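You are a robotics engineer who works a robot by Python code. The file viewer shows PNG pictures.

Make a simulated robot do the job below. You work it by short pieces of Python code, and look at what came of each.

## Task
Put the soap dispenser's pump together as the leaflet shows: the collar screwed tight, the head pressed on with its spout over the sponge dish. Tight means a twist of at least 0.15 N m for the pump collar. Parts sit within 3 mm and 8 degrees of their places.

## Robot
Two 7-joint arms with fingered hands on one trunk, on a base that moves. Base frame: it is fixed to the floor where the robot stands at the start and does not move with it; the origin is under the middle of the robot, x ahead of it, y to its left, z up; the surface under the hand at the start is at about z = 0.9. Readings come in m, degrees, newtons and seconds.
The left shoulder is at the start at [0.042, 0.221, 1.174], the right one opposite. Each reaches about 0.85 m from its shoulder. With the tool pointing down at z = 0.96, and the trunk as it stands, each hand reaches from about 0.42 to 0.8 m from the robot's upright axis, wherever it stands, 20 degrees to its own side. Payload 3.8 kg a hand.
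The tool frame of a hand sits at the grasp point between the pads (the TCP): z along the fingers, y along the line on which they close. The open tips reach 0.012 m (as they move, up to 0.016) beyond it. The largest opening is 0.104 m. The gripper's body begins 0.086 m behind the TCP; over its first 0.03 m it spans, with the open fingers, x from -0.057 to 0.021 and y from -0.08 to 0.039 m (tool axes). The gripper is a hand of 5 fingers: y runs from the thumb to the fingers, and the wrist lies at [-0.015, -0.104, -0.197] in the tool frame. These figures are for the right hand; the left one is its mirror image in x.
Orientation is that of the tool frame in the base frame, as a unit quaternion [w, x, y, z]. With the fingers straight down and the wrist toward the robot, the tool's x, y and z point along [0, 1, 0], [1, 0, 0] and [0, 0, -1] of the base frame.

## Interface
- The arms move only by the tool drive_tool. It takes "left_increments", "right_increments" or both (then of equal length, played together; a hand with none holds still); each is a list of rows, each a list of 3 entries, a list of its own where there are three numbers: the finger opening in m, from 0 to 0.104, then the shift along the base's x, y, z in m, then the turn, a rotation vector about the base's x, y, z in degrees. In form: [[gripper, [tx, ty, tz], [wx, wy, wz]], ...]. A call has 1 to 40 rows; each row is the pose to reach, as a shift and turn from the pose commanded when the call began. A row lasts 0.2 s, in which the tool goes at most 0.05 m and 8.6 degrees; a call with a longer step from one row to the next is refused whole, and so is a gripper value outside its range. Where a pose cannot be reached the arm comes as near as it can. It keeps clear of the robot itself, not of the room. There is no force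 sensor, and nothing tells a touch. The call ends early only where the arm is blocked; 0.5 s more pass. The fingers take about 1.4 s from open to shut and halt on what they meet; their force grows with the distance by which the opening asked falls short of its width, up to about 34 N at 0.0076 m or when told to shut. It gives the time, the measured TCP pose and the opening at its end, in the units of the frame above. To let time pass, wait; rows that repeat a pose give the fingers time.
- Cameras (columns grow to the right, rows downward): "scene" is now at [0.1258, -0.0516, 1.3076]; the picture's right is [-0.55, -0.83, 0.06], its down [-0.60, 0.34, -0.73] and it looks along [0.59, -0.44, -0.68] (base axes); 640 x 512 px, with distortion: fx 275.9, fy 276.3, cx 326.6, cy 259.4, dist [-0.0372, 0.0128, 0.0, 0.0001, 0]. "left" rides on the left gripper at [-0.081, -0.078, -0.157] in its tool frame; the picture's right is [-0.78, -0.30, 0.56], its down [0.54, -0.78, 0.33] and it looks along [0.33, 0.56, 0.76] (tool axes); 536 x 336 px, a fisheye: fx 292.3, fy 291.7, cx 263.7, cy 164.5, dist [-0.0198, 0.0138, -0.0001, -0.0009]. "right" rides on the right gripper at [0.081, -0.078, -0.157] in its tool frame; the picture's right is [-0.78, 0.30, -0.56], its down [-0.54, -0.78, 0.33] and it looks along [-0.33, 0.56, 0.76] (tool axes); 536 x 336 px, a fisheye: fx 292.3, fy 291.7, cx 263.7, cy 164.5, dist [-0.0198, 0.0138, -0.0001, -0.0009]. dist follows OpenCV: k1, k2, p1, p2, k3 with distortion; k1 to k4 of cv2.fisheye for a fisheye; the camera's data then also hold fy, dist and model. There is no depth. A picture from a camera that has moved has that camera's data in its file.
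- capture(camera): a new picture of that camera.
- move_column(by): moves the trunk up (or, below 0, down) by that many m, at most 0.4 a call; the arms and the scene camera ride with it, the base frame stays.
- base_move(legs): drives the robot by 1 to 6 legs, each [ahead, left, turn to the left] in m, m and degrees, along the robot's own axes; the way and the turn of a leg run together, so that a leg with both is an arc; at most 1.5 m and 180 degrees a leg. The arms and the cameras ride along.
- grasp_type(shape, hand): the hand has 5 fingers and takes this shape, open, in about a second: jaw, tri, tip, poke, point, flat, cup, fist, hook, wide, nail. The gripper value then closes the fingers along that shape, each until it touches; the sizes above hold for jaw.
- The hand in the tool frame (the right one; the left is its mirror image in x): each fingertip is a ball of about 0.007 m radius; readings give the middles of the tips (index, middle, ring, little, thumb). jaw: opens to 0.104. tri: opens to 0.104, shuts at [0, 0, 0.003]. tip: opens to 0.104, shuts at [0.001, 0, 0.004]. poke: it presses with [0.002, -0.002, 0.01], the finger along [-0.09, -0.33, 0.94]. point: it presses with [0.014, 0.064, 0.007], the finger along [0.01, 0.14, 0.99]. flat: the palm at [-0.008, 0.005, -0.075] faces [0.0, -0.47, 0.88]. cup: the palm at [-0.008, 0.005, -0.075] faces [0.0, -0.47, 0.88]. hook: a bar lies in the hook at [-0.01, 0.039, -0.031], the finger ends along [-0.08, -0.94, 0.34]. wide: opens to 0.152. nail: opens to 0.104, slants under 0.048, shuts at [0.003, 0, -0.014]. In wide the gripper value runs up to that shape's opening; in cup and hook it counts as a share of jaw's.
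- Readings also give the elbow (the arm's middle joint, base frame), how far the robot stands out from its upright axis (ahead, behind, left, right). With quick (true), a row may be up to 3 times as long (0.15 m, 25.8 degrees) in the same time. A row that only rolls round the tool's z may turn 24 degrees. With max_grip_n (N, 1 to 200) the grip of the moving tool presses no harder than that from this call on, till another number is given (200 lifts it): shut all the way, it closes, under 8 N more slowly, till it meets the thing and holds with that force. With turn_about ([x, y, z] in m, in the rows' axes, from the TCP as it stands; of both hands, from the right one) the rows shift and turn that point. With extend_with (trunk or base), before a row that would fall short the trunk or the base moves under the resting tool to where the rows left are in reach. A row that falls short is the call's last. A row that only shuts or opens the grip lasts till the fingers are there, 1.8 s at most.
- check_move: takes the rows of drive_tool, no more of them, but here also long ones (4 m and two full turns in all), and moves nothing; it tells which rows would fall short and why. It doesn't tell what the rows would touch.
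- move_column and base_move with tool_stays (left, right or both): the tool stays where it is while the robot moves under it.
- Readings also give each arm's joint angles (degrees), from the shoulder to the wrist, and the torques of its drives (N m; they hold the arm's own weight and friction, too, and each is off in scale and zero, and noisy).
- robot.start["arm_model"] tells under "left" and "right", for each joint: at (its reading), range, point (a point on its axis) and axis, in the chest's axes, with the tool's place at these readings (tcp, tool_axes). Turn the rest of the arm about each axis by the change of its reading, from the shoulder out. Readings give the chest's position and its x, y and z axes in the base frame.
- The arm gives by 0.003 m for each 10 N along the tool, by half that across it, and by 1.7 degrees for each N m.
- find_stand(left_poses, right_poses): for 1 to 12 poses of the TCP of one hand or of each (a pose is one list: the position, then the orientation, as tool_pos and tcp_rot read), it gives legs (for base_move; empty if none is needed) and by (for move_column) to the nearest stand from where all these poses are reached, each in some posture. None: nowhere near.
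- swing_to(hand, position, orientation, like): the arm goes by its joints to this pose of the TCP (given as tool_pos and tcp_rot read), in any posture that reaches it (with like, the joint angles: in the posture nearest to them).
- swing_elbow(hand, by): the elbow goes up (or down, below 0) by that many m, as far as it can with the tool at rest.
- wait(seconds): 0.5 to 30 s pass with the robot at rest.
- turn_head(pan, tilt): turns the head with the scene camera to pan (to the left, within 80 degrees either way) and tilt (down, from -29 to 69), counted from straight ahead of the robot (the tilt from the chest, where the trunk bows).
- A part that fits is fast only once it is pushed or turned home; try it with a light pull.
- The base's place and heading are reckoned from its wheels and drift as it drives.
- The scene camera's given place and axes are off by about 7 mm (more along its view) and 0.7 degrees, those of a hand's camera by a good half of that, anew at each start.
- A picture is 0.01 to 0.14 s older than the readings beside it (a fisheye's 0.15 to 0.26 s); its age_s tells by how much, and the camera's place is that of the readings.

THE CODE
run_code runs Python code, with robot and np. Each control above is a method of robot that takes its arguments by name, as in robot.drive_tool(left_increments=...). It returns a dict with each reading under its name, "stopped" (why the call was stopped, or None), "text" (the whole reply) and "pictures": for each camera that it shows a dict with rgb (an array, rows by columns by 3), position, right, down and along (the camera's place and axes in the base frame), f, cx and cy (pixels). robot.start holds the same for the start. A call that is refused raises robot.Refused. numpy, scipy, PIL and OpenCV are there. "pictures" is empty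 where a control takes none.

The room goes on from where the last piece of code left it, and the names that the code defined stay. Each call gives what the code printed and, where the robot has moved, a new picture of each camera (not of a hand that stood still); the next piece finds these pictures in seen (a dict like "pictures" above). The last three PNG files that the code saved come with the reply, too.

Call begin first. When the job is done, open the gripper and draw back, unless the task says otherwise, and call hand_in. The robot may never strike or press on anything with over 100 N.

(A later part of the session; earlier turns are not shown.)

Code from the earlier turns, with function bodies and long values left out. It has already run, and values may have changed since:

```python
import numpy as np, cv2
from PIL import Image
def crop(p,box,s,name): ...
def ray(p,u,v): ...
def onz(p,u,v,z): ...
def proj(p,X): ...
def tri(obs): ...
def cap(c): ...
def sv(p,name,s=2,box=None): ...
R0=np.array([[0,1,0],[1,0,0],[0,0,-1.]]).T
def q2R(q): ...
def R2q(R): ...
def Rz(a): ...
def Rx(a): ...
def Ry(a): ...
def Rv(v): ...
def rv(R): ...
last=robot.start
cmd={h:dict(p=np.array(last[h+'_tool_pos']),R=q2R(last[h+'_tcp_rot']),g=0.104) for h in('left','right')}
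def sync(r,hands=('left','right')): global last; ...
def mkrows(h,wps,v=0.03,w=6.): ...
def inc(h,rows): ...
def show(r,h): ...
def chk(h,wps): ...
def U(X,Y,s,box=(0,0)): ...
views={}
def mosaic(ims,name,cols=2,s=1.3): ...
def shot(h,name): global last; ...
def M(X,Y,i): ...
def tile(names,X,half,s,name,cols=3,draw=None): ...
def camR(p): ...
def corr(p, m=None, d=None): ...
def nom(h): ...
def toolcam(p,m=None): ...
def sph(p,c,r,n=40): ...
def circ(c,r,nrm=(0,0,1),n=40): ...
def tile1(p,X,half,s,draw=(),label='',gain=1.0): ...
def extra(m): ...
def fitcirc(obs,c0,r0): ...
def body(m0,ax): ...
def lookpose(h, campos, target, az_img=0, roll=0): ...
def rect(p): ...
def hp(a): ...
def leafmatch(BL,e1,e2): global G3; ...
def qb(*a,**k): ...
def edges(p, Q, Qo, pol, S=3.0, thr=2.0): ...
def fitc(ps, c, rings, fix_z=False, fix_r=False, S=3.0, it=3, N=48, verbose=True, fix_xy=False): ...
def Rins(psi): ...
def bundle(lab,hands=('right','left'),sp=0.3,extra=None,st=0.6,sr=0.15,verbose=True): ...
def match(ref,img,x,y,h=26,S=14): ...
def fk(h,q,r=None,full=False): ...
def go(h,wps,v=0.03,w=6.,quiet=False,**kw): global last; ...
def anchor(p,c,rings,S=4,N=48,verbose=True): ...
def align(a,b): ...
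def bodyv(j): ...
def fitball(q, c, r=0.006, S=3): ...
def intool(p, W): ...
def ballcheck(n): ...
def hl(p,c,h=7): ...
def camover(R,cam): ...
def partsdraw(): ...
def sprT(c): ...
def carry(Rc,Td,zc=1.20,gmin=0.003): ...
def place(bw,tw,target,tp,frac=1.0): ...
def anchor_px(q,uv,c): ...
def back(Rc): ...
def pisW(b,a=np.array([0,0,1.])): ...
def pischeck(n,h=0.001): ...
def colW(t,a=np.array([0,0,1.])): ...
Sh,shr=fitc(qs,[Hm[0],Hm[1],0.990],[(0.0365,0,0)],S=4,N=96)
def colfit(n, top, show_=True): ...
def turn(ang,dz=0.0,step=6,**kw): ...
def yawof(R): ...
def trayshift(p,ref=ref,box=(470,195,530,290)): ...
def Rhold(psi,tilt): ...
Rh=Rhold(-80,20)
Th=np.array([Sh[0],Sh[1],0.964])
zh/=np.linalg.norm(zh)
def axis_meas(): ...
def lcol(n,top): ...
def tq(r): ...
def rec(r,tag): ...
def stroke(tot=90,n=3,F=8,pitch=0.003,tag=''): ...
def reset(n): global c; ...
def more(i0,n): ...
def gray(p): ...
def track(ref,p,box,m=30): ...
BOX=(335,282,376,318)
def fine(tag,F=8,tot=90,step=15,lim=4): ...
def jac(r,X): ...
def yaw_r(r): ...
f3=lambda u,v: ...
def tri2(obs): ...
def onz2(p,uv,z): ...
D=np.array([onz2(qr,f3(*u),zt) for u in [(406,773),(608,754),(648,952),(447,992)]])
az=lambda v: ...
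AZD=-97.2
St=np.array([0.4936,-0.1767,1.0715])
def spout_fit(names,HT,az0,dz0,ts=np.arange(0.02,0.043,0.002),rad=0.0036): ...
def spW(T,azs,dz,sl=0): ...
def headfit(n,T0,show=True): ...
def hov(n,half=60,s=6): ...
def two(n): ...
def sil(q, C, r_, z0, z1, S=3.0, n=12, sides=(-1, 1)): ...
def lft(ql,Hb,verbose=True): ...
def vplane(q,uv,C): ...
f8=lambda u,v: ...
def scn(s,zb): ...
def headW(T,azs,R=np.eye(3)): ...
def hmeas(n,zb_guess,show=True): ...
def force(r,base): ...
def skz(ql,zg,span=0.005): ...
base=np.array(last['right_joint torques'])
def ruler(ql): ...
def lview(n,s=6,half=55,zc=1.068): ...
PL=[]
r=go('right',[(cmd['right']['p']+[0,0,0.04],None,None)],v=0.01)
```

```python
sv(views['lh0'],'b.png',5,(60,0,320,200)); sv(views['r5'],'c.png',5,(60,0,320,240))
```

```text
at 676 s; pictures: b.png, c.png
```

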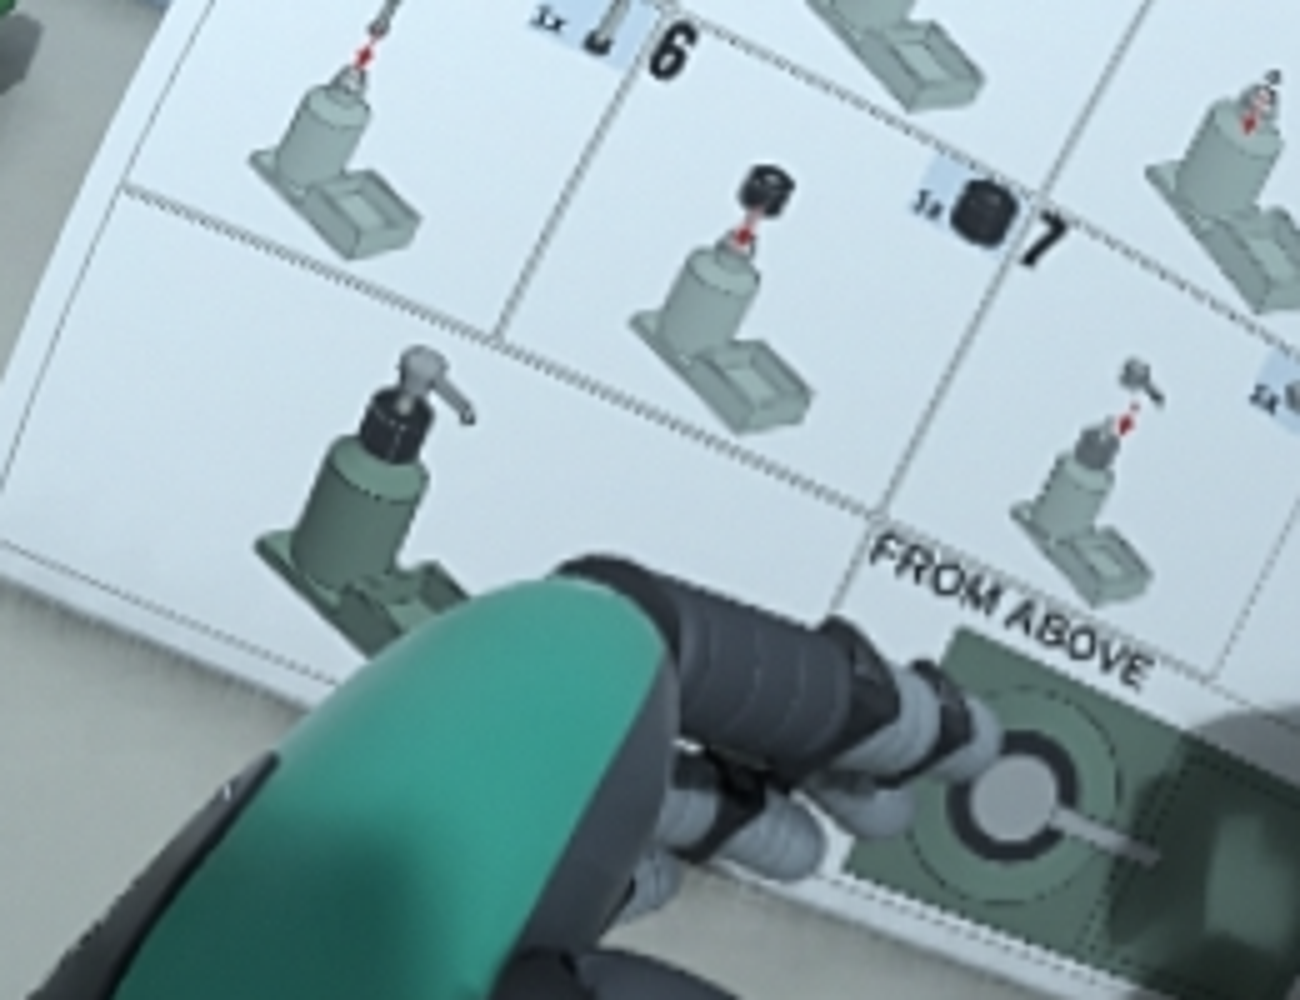

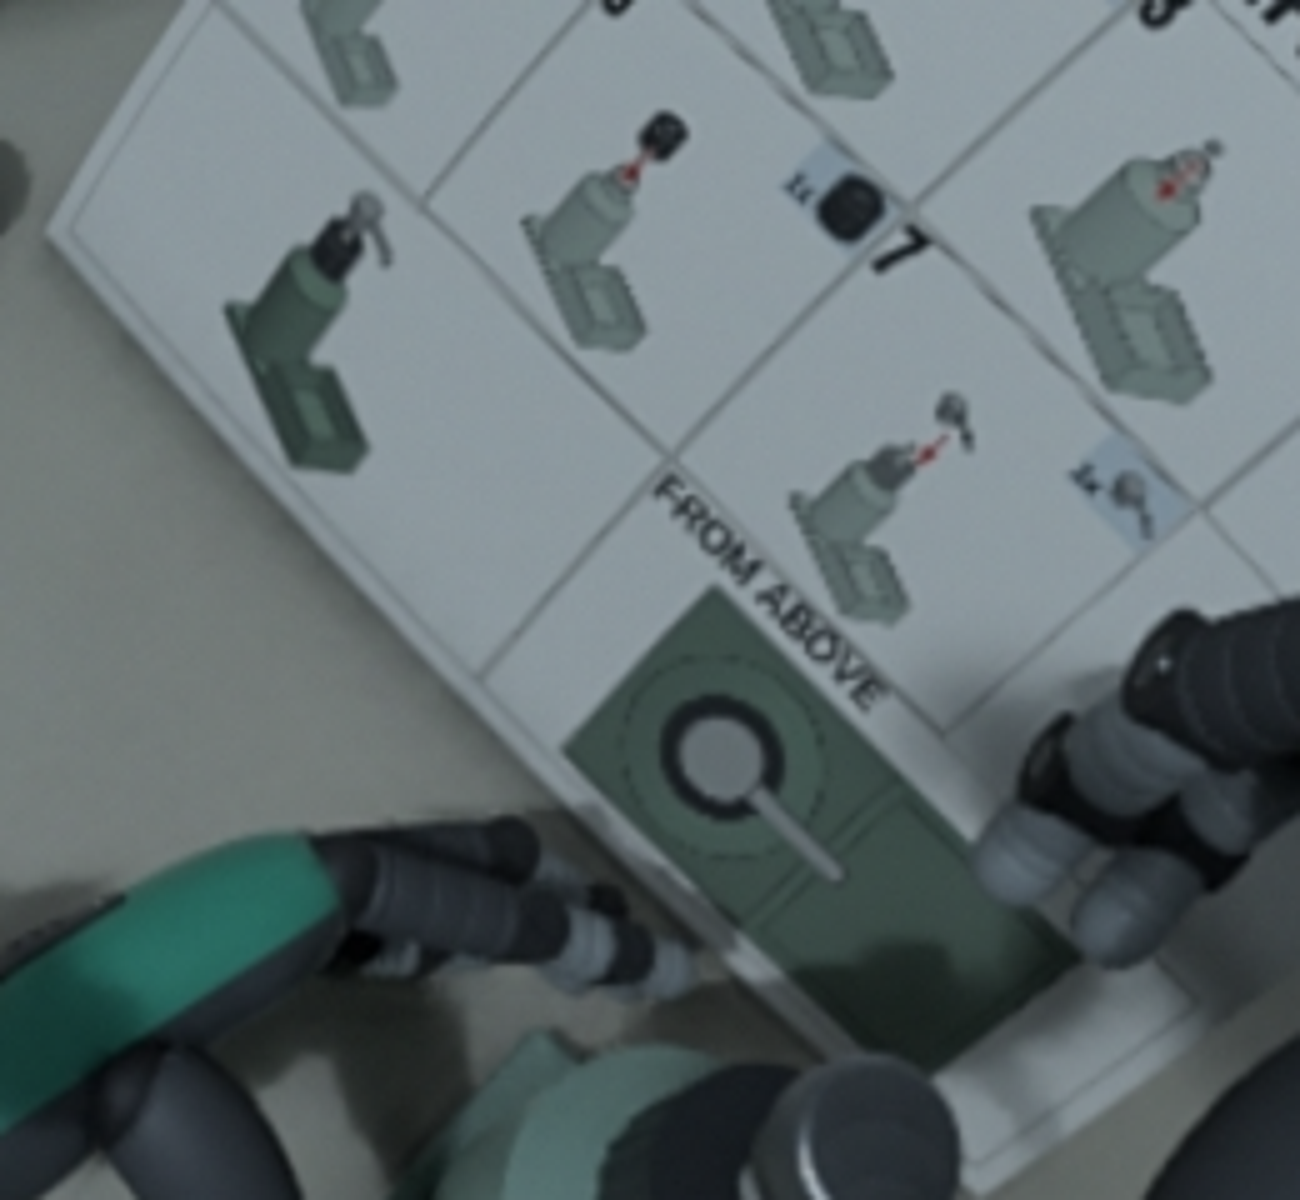

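```python
f5=lambda u,v:(60+(u+.5)/5-.5,(v+.5)/5-.5)
qa,qb=corr(views['lh0']),corr(views['r5'])
PP=[]
for a_,b_ in [((497,340),(425,203)),((880,515),(672,457)),((1040,205),(912,210)),((1213,675),(945,733)),((958,627),(716,585)),((0,540),(70,232)),((125,188),(210,0))]:
    X,res=tri2([(qa,f5(*a_)),(qb,f5(*b_))]); PP.append(X); print(X,res)
PP=np.array(PP); cen=PP[:5].mean(0); 
nrm=np.linalg.svd(PP-PP.mean(0))[2][2]; nrm*=-np.sign(nrm[0]); ex_=np.cross([0,0,1.],nrm); ex_/=np.linalg.norm(ex_); ey_=np.cross(nrm,ex_); print(nrm,ex_,ey_,(PP-cen)@nrm)
def onpl(q,uv):
    d=np.ravel(ray(q,*uv)); return q['position']+d*((cen-q['position'])@nrm)/(d@nrm)
Cc=onpl(qa,f5(385,450)); print(Cc)
def rect(q,C,w=0.05,h=0.075,res=0.00008):
    xs=np.arange(-w/2,w/2,res); ys=np.arange(h/2,-h/2,-res); Xg,Yg=np.meshgrid(xs,ys)
    P=C+Xg.reshape(-1,1)*ex_+Yg.reshape(-1,1)*ey_; uv=proj(q,P).astype(np.float32)
    return cv2.remap(q['rgb'],uv[:,0].reshape(Xg.shape),uv[:,1].reshape(Xg.shape),cv2.INTER_LANCZOS4)
ref=rect(qa,Cc); refg=cv2.cvtColor(ref,cv2.COLOR_RGB2GRAY).astype(np.float32)
acc=[]
for n in ['lh1','lh2','lh3','ld0','lp0','lp1','lp2','lp3','lp4','lr5','lq0','lq3','lq6','lr0','lr1','lr2']+['lk%d'%i for i in range(2,12)]:
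    im=rect(corr(views[n]),Cc); g=cv2.cvtColor(im,cv2.COLOR_RGB2GRAY).astype(np.float32)
    M=np.eye(2,3,dtype=np.float32)
    try:
        if not acc: refg=g
        cc_,M=cv2.findTransformECC(refg,g,M,cv2.MOTION_TRANSLATION,(3,60,1e-5),None,15)
        if cc_>0.95: acc.append(cv2.warpAffine(im,M,im.shape[1::-1],flags=cv2.INTER_LINEAR+cv2.WARP_INVERSE_MAP).astype(float))
    except Exception as e: print(n,'fail')
print(len(acc)); av=np.mean(acc,0).astype(np.uint8)
mosaic([ref,av],'a.png',2,1.3)
```

```text
[0.6659 0.0271 0.9884] [array([-0. , -0.1]), array([-0.,  0.])]
[ 0.6512 -0.0724  0.9897] [array([0., 0.]), array([ 0., -0.])]
[ 0.6959 -0.0786  1.0638] [array([-0.1, -0.3]), array([-0. ,  0.3])]
[ 0.6383 -0.171   0.9909] [array([0.1, 0.3]), array([ 0. , -0.4])]
[ 0.6407 -0.1023  0.9743] [array([0.1, 0.2]), array([ 0. , -0.2])]
[0.6303 0.1276 0.9171] [array([-0.3, -1. ]), array([0. , 0.8])]
[0.6729 0.1248 0.9904] [array([-0.1, -0.3]), array([0. , 0.2])]
[-0.8498  0.0996  0.5175] [-0.1164 -0.9932  0.    ] [ 0.514  -0.0602  0.8557] [-0.0025  0.0007  0.0005  0.0025 -0.0013  0.0008  0.0023]
[0.6483 0.0426 0.9614]
14
at 676 s; pictures: a.png
```

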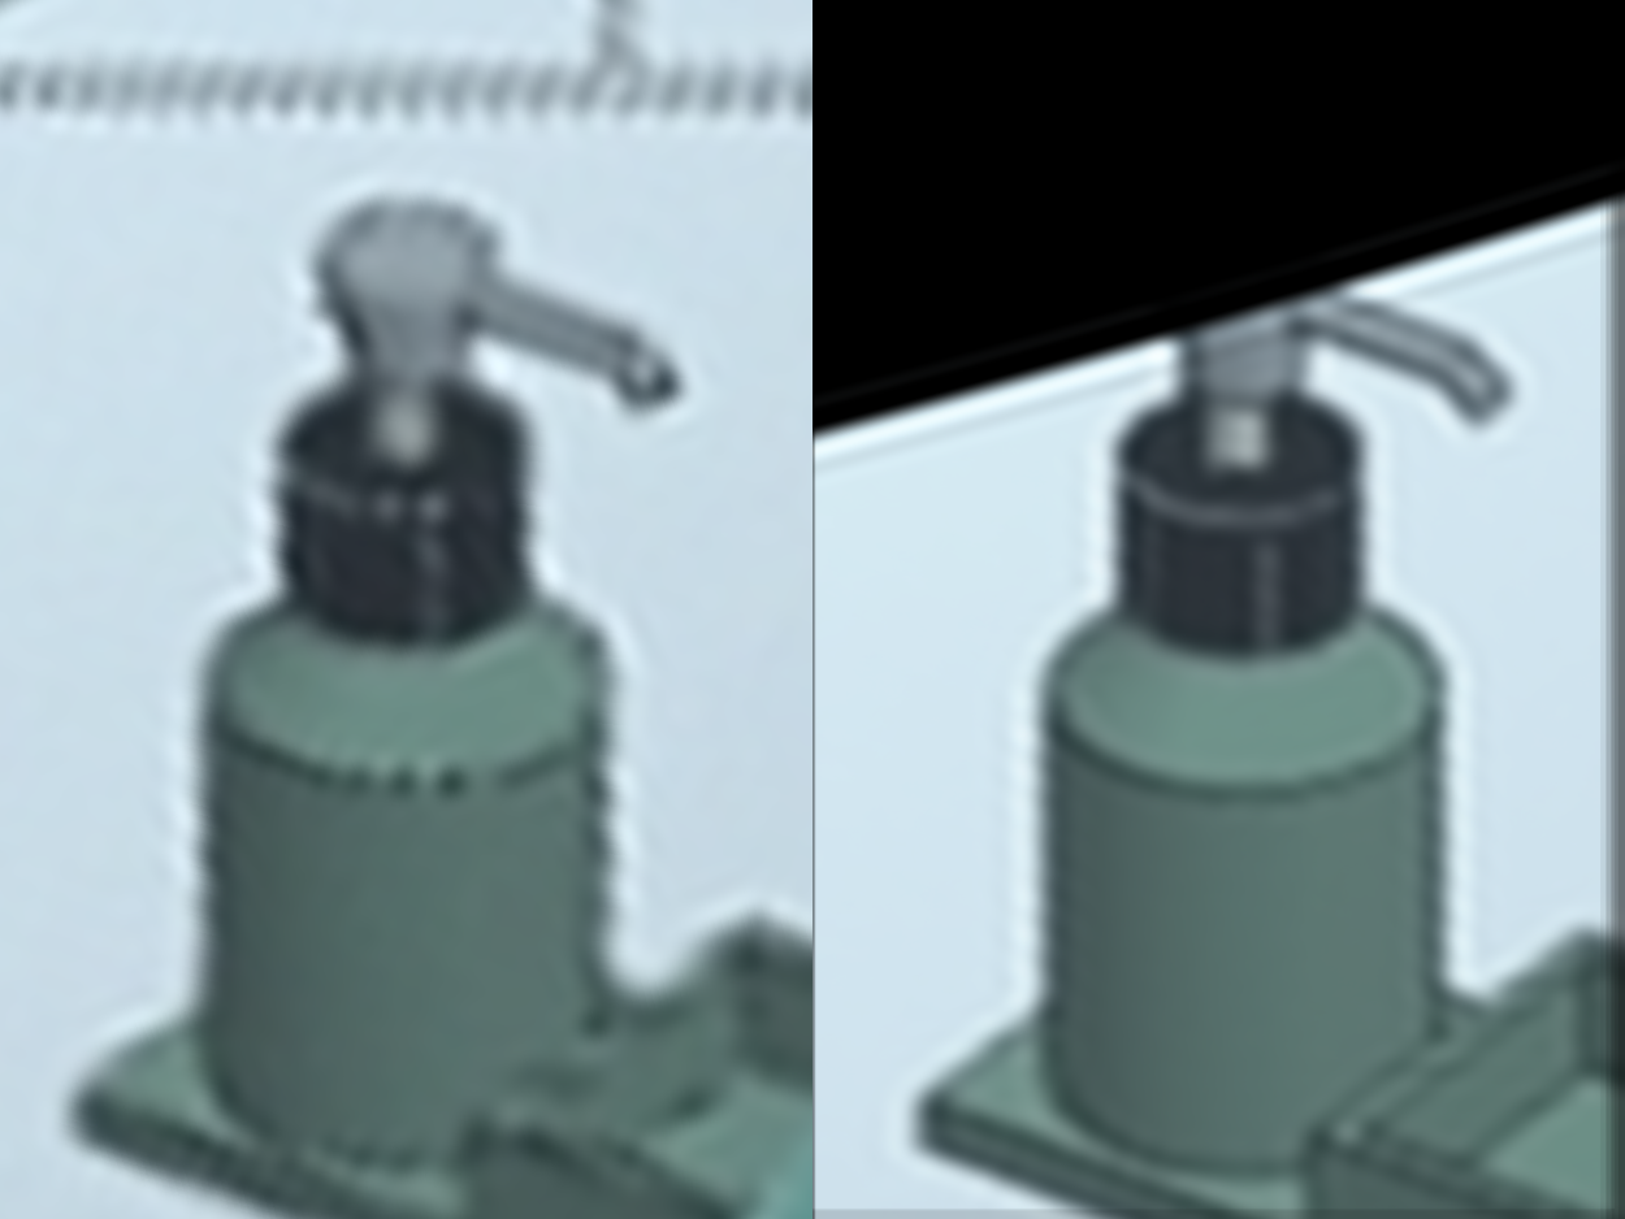

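```python
r=go('right',[(cmd['right']['p']+[0,0,0.025],None,None),([0.54,-0.22,1.15],Rz(45)@R0,None)],v=0.02); print(r['right_elbow'])
p=shot('right','top0'); 
HTf=np.array([St[0],St[1],1.0857])
q=anchor(p,Sh,[(shr[0],0,0)],N=96)
cc,_=fitc([q],HTf-[0,0,0.002],[(0.014,0,0)],fix_z=True,fix_r=True,S=4,N=64)
def spW2(T,azs,dz=-0.0058):
    d=np.array([np.cos(np.radians(azs)),np.sin(np.radians(azs)),0]); return np.array([T+d*t+[0,0,dz] for t in np.arange(0.015,0.051,0.002)])
T=cc+[0,0,0.002]
Image.fromarray(tile1(q,np.array([0.488,-0.225,1.02]),100,6,[circ(cc,0.014,n=36),spW2(T,AZD),spW2(T,AZD-8),spW2(T,AZD+8),D,circ(Sh,shr[0],n=72)],'',1.5)).save('a.png')
```

```text
right t 677.9 pos [0.5412, -0.2197, 1.1508] err mm [1.2 0.3 0.8] rot err [ 0.   0.  -0.2] grip 0.0579 q [108.0, 34.9, -67.3, 96.6, 89.4, -81.9, 19.3] stopped: None
[0.3358, -0.5576, 1.1978]
anchor shift mm (lateral, up) [-3.74  0.3 ] n 72 med 0.2
c [ 0.4945 -0.1763  1.0837] r [0.014] n 62 med res 0.31
at 678 s; pictures: scene, right, a.png
```

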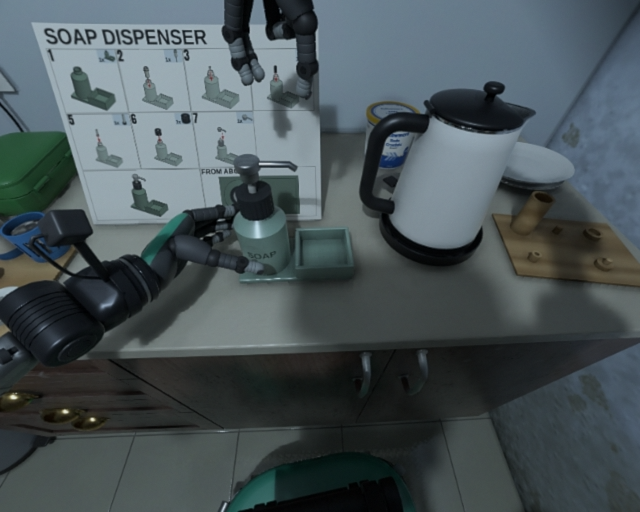

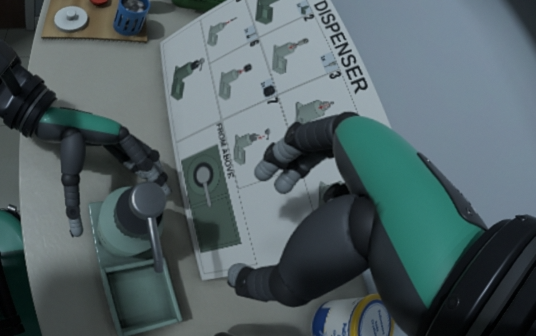

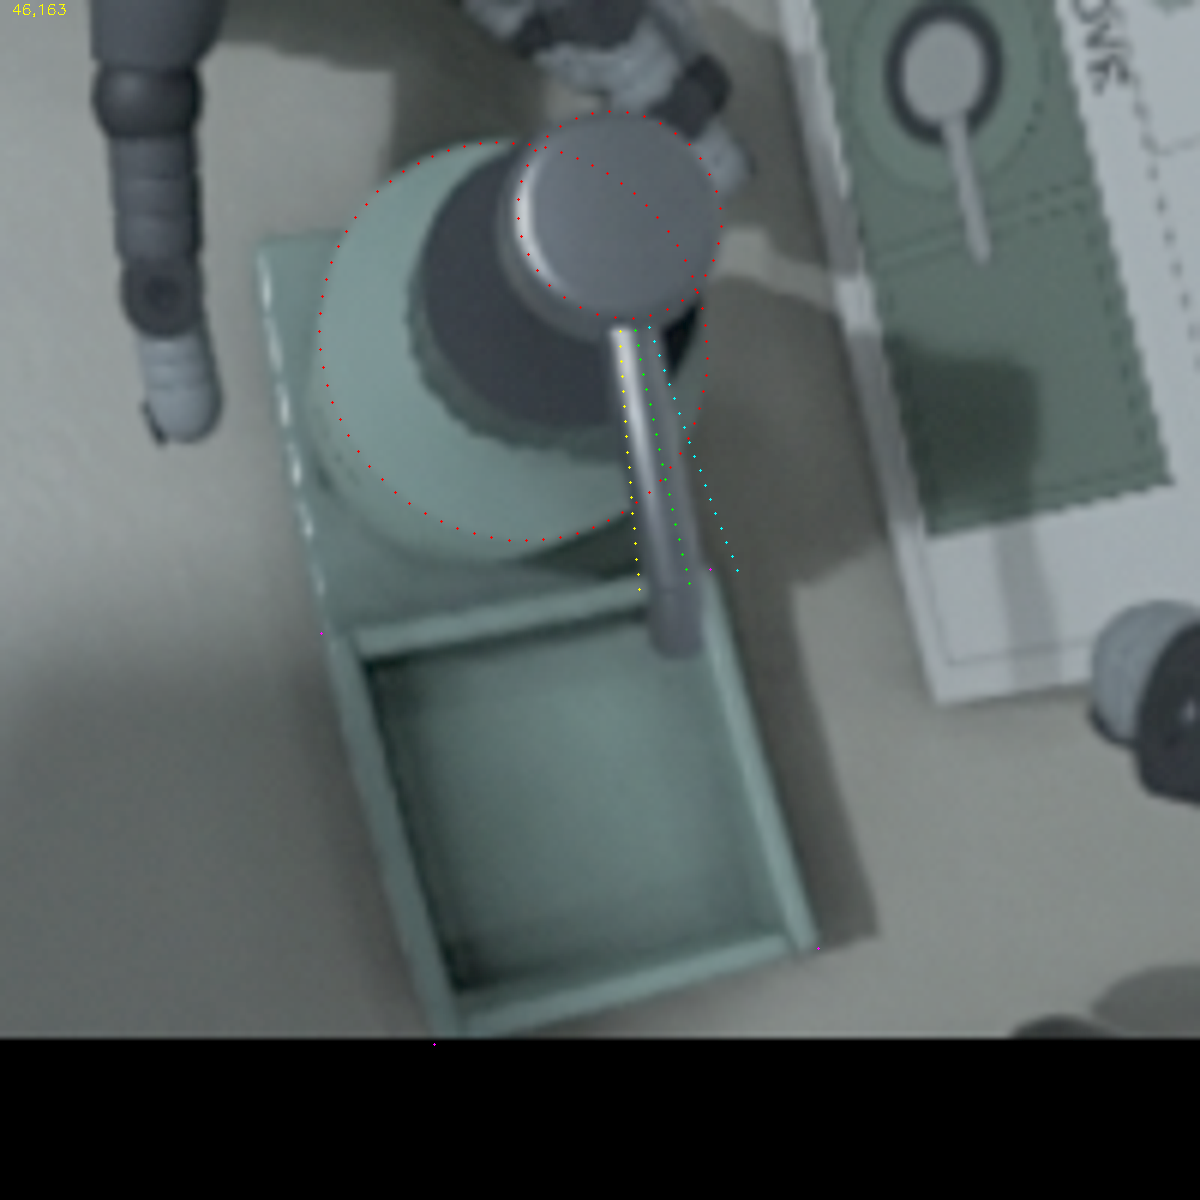

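```python
r=go('left',[(Th+0.003*zh-np.array([-0.0026,0.0012,0.0013]),Rh,None)],v=0.008)
r=go('left',[(None,None,0.082)],max_grip_n=5)
r=go('left',[(None,None,0.05)],max_grip_n=5)
r=go('left',[(None,None,0.0)],max_grip_n=14)
pl=shot('left','m0'); print(last['left_grip_width'],pl['tp']+pl['tips']@pl['tR'].T)
dS=np.array([-0.011,0.0375,0])
chk('left',[(cmd['left']['p']+dS,None,None)])
```

```text
left t 679.6 pos [0.4936, -0.18, 0.965] err mm [-3.1  1.   2.3] rot err [ 0.2 -0.3  0.3] grip 0.0983 q [17.8, 45.2, -30.6, 133.3, 28.1, -36.1, 95.3] stopped: None
left t 681.0 pos [0.4935, -0.1797, 0.9651] err mm [-3.2  1.3  2.4] rot err [ 0.1 -0.3  0.2] grip 0.0833 q [17.8, 45.2, -30.6, 133.3, 28.1, -36.1, 95.3] stopped: None
left t 682.1 pos [0.4929, -0.181, 0.963] err mm [-3.8  0.   0.3] rot err [ 0.1 -0.2  0. ] grip 0.0667 q [17.9, 45.2, -30.6, 133.2, 28.1, -36.0, 95.2] stopped: None
left t 682.8 pos [0.4929, -0.1813, 0.963] err mm [-3.8 -0.3  0.3] rot err [ 0.3 -0.2  0.1] grip 0.0635 q [17.9, 45.2, -30.7, 133.2, 28.1, -36.0, 95.2] stopped: None
0.0634 [[ 0.5317 -0.1798  0.968 ]
 [ 0.5332 -0.1745  0.9511]
 [ 0.5317 -0.1651  0.937 ]
 [ 0.5239 -0.1486  0.927 ]
 [ 0.4562 -0.1914  0.9622]]
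every row is in reach
left fingertips at the last pose, as now bent (base frame): [[0.522, -0.141, 0.969], [0.523, -0.135, 0.953], [0.521, -0.125, 0.938], [0.513, -0.109, 0.928], [0.445, -0.152, 0.963]]
at 683 s; pictures: scene, left
```

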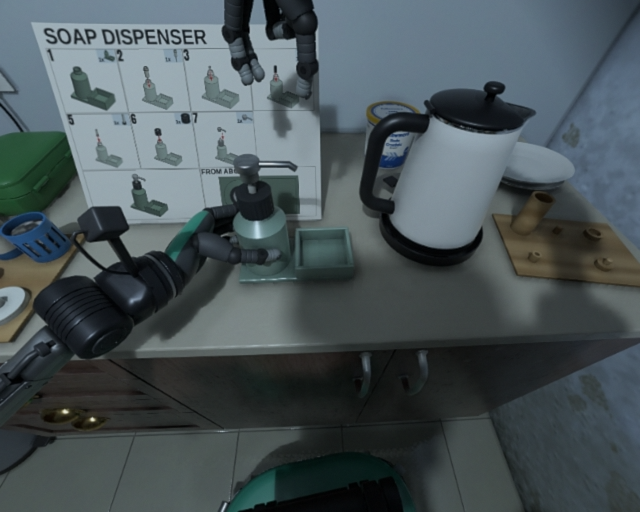

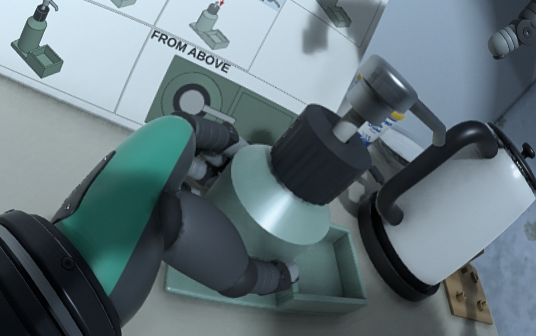

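```python
p0=cmd['left']['p'].copy()
r=go('left',[(p0+dS*0.4+[0,0,0.0005],None,None)],v=0.003)
pl=shot('left','m1'); t=track(views['m0'],pl,BOX); print(t)
if not r['stopped'] and np.hypot(t[0],t[1])<5:
    r=go('left',[(p0+dS*1.03+[0,0,0.0005],None,None)],v=0.003)
    pl=shot('left','m2'); print(track(views['m0'],pl,BOX))
pr=shot('right','top1')
```

```text
left t 684.9 pos [0.4888, -0.1677, 0.964] err mm [-3.5 -1.7  0.8] rot err [ 0.1 -0.4  0.1] grip 0.0636 q [15.7, 48.3, -28.5, 134.4, 29.7, -34.1, 95.4] stopped: None
[-0.12 -0.64  0.97]
left t 687.6 pos [0.4817, -0.1438, 0.9634] err mm [-3.7 -1.4  0.2] rot err [ 0.1 -0.4  0.1] grip 0.0636 q [11.6, 54.6, -24.3, 135.9, 33.3, -29.7, 95.8] stopped: None
[-0.13 -0.68  0.95]
at 689 s; pictures: scene, left
```

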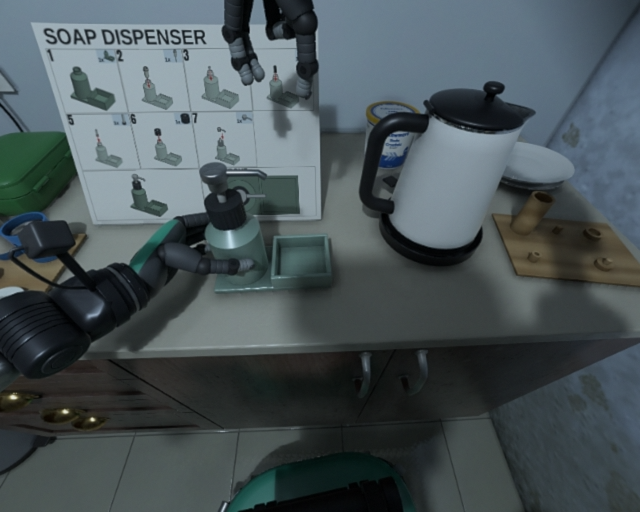

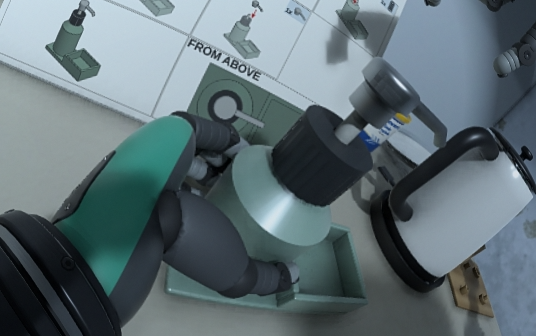

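```python
r=go('left',[(None,None,0.104)])
p0=cmd['left']['p'].copy()
path=[(p0-0.055*zh+[0,0,0.008],None,None),(np.array([0.48,-0.04,1.03]),None,None),(np.array([0.49,-0.01,1.09]),None,None)]
rr=chk('left',path)
if 'every row' in rr['text']:
    r=go('left',path,v=0.015)
else:
    r=go('left',path[:1],v=0.015)
print(r['left_elbow'])
r=go('right',[([0.53,-0.185,1.18],Rz(45)@R0,0.08)],v=0.02)
pr=shot('right','top2'); pl=shot('left','lend')
```

```text
left t 690.2 pos [0.4821, -0.1428, 0.9638] err mm [-3.3 -0.4  0.6] rot err [ 0.2 -0.3  0.3] grip 0.0977 q [11.5, 55.0, -24.1, 135.9, 33.7, -29.5, 95.8] stopped: None
every row is in reach
left fingertips at the last pose, as now bent (base frame): [[0.545, -0.003, 1.096], [0.545, 0.002, 1.08], [0.544, 0.011, 1.066], [0.537, 0.033, 1.058], [0.428, -0.021, 1.091]]
left t 694.2 pos [0.4859, -0.0075, 1.0901] err mm [-4.1  2.5  0.1] rot err [ 0.2 -0.2  0.2] grip 0.0977 q [-35.1, 76.5, 47.3, 134.2, 100.4, -25.7, 61.7] stopped: None
[0.0691, 0.321, 1.0956]
right t 695.5 pos [0.5306, -0.1821, 1.1814] err mm [0.6 2.9 1.4] rot err [-0.1  0.  -0.4] grip 0.0774 q [111.4, 28.0, -66.9, 92.2, 89.2, -84.2, 22.5] stopped: None
at 698 s; pictures: scene, right, left
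```

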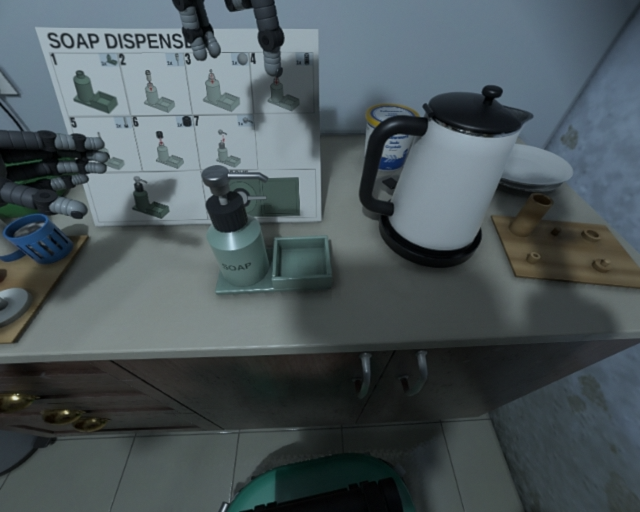

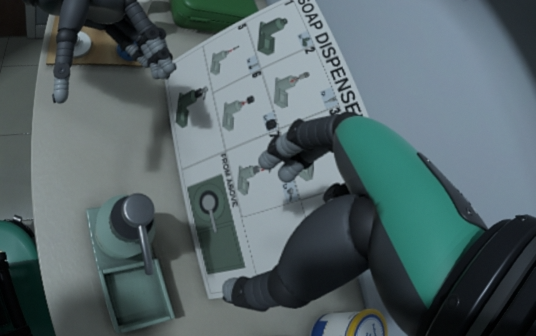

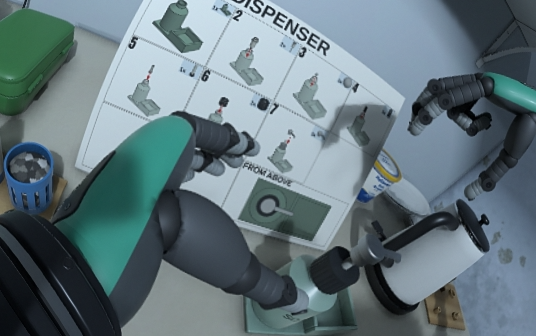

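```python
robot.wait(seconds=3)
pr=shot('right','top3'); pl=shot('left','lend2')
qr,ql=corr(pr),corr(pl)
S2,_=fitc([qr],Sh+[-0.011,0.0375,0],[(shr[0],0,0)],fix_z=True,fix_r=True,S=5,N=96)
print('from start place',np.linalg.norm(S2[:2]-[0.472,-0.104]),'from slid place',np.linalg.norm(S2[:2]-Sh[:2]))
qr=anchor(pr,S2,[(shr[0],0,0)],N=96); ql=anchor(pl,S2,[(shr[0],0,0)],N=96)
cc,_=fitc([qr],np.array([S2[0],S2[1],1.0837]),[(0.014,0,0)],fix_z=True,fix_r=True,S=4,N=64); T=cc+[0,0,0.002]
D2=D+(S2-Sh)*[1,1,0]
Dl=np.concatenate([np.linspace(D2[i],D2[(i+1)%4],12) for i in range(4)])
a=tile1(qr,np.array([S2[0]-0.004,S2[1]-0.045,1.0]),80,5,[circ(cc,0.014,n=36),spW2(T,AZD),spW2(T,AZD-8),spW2(T,AZD+8),Dl],'',1.5)
b=tile1(ql,np.array([S2[0],S2[1]-0.01,1.05]),57,7,headW(np.array([S2[0],S2[1],1.0857]),AZD)+[circ(np.array([S2[0],S2[1],1.0428]),0.0224,n=48)],'',1.3)
mosaic([a[:798,:798],b],'a.png',2,1)
```

```text
c [ 0.481  -0.1383  0.9929] r [0.0362] n 85 med res 0.39
from start place 0.03549647852883532 from slid place 0.04051674293095548
anchor shift mm (lateral, up) [-0.03 -0.02] n 74 med 0.38
anchor shift mm (lateral, up) [0.33 2.24] n 71 med 0.19
c [ 0.4816 -0.1379  1.0837] r [0.014] n 62 med res 0.11
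at 706 s; pictures: scene, a.png
```

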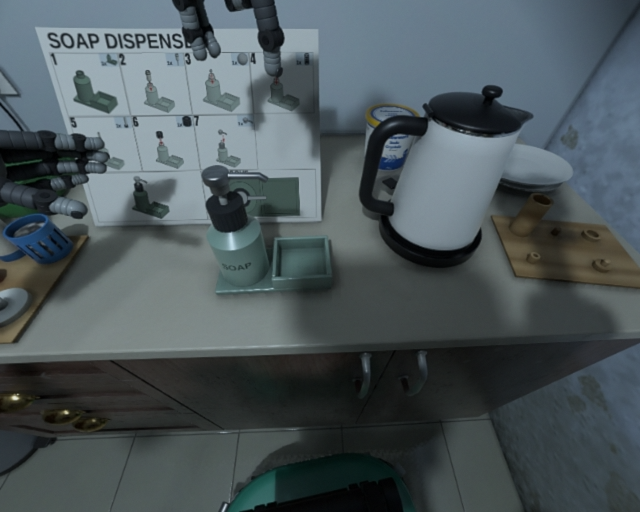

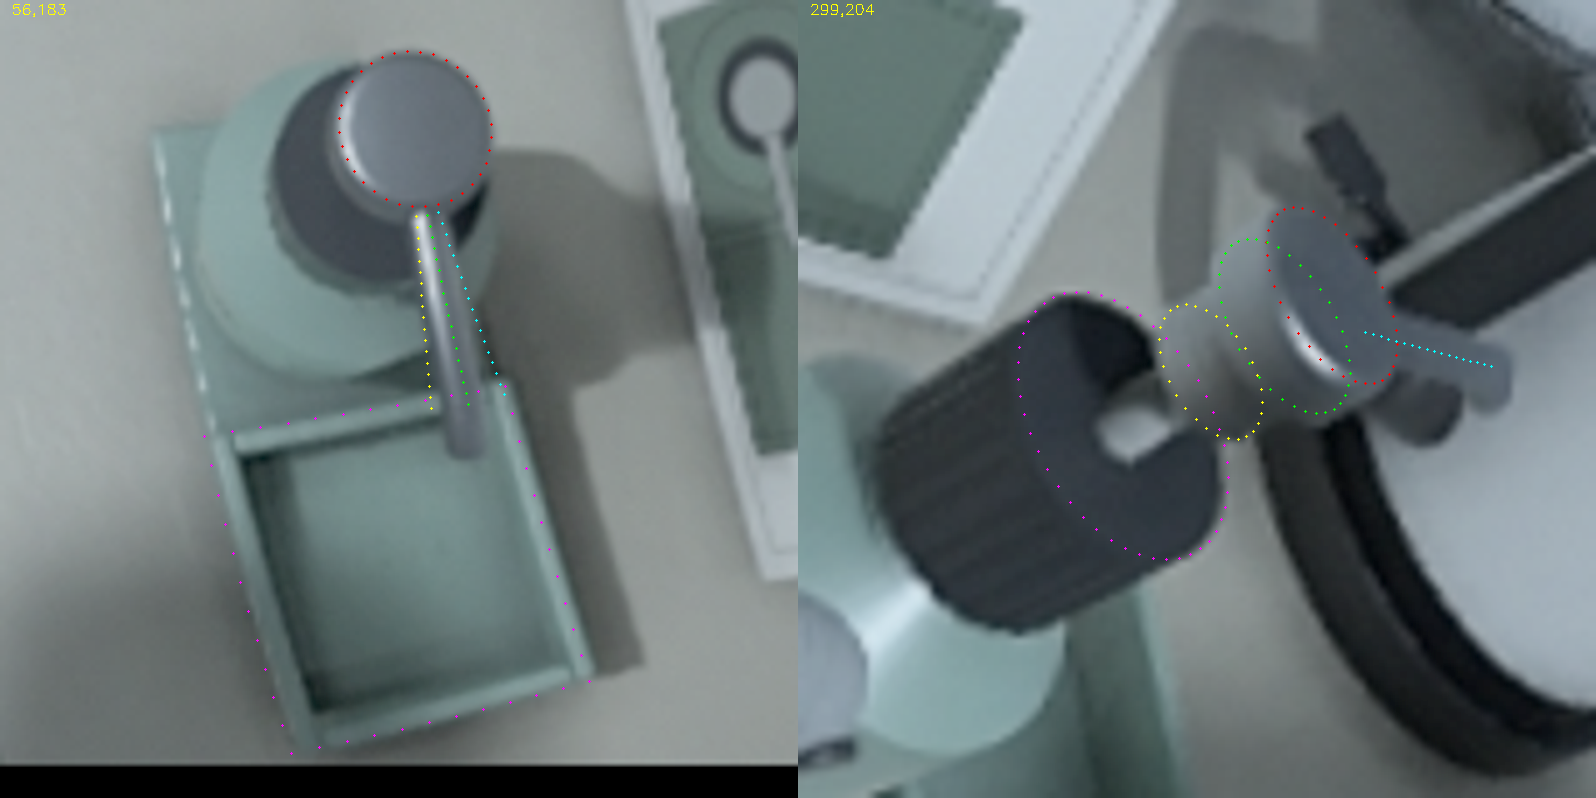

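Request:
hand_in()

```text
Handed in.
```

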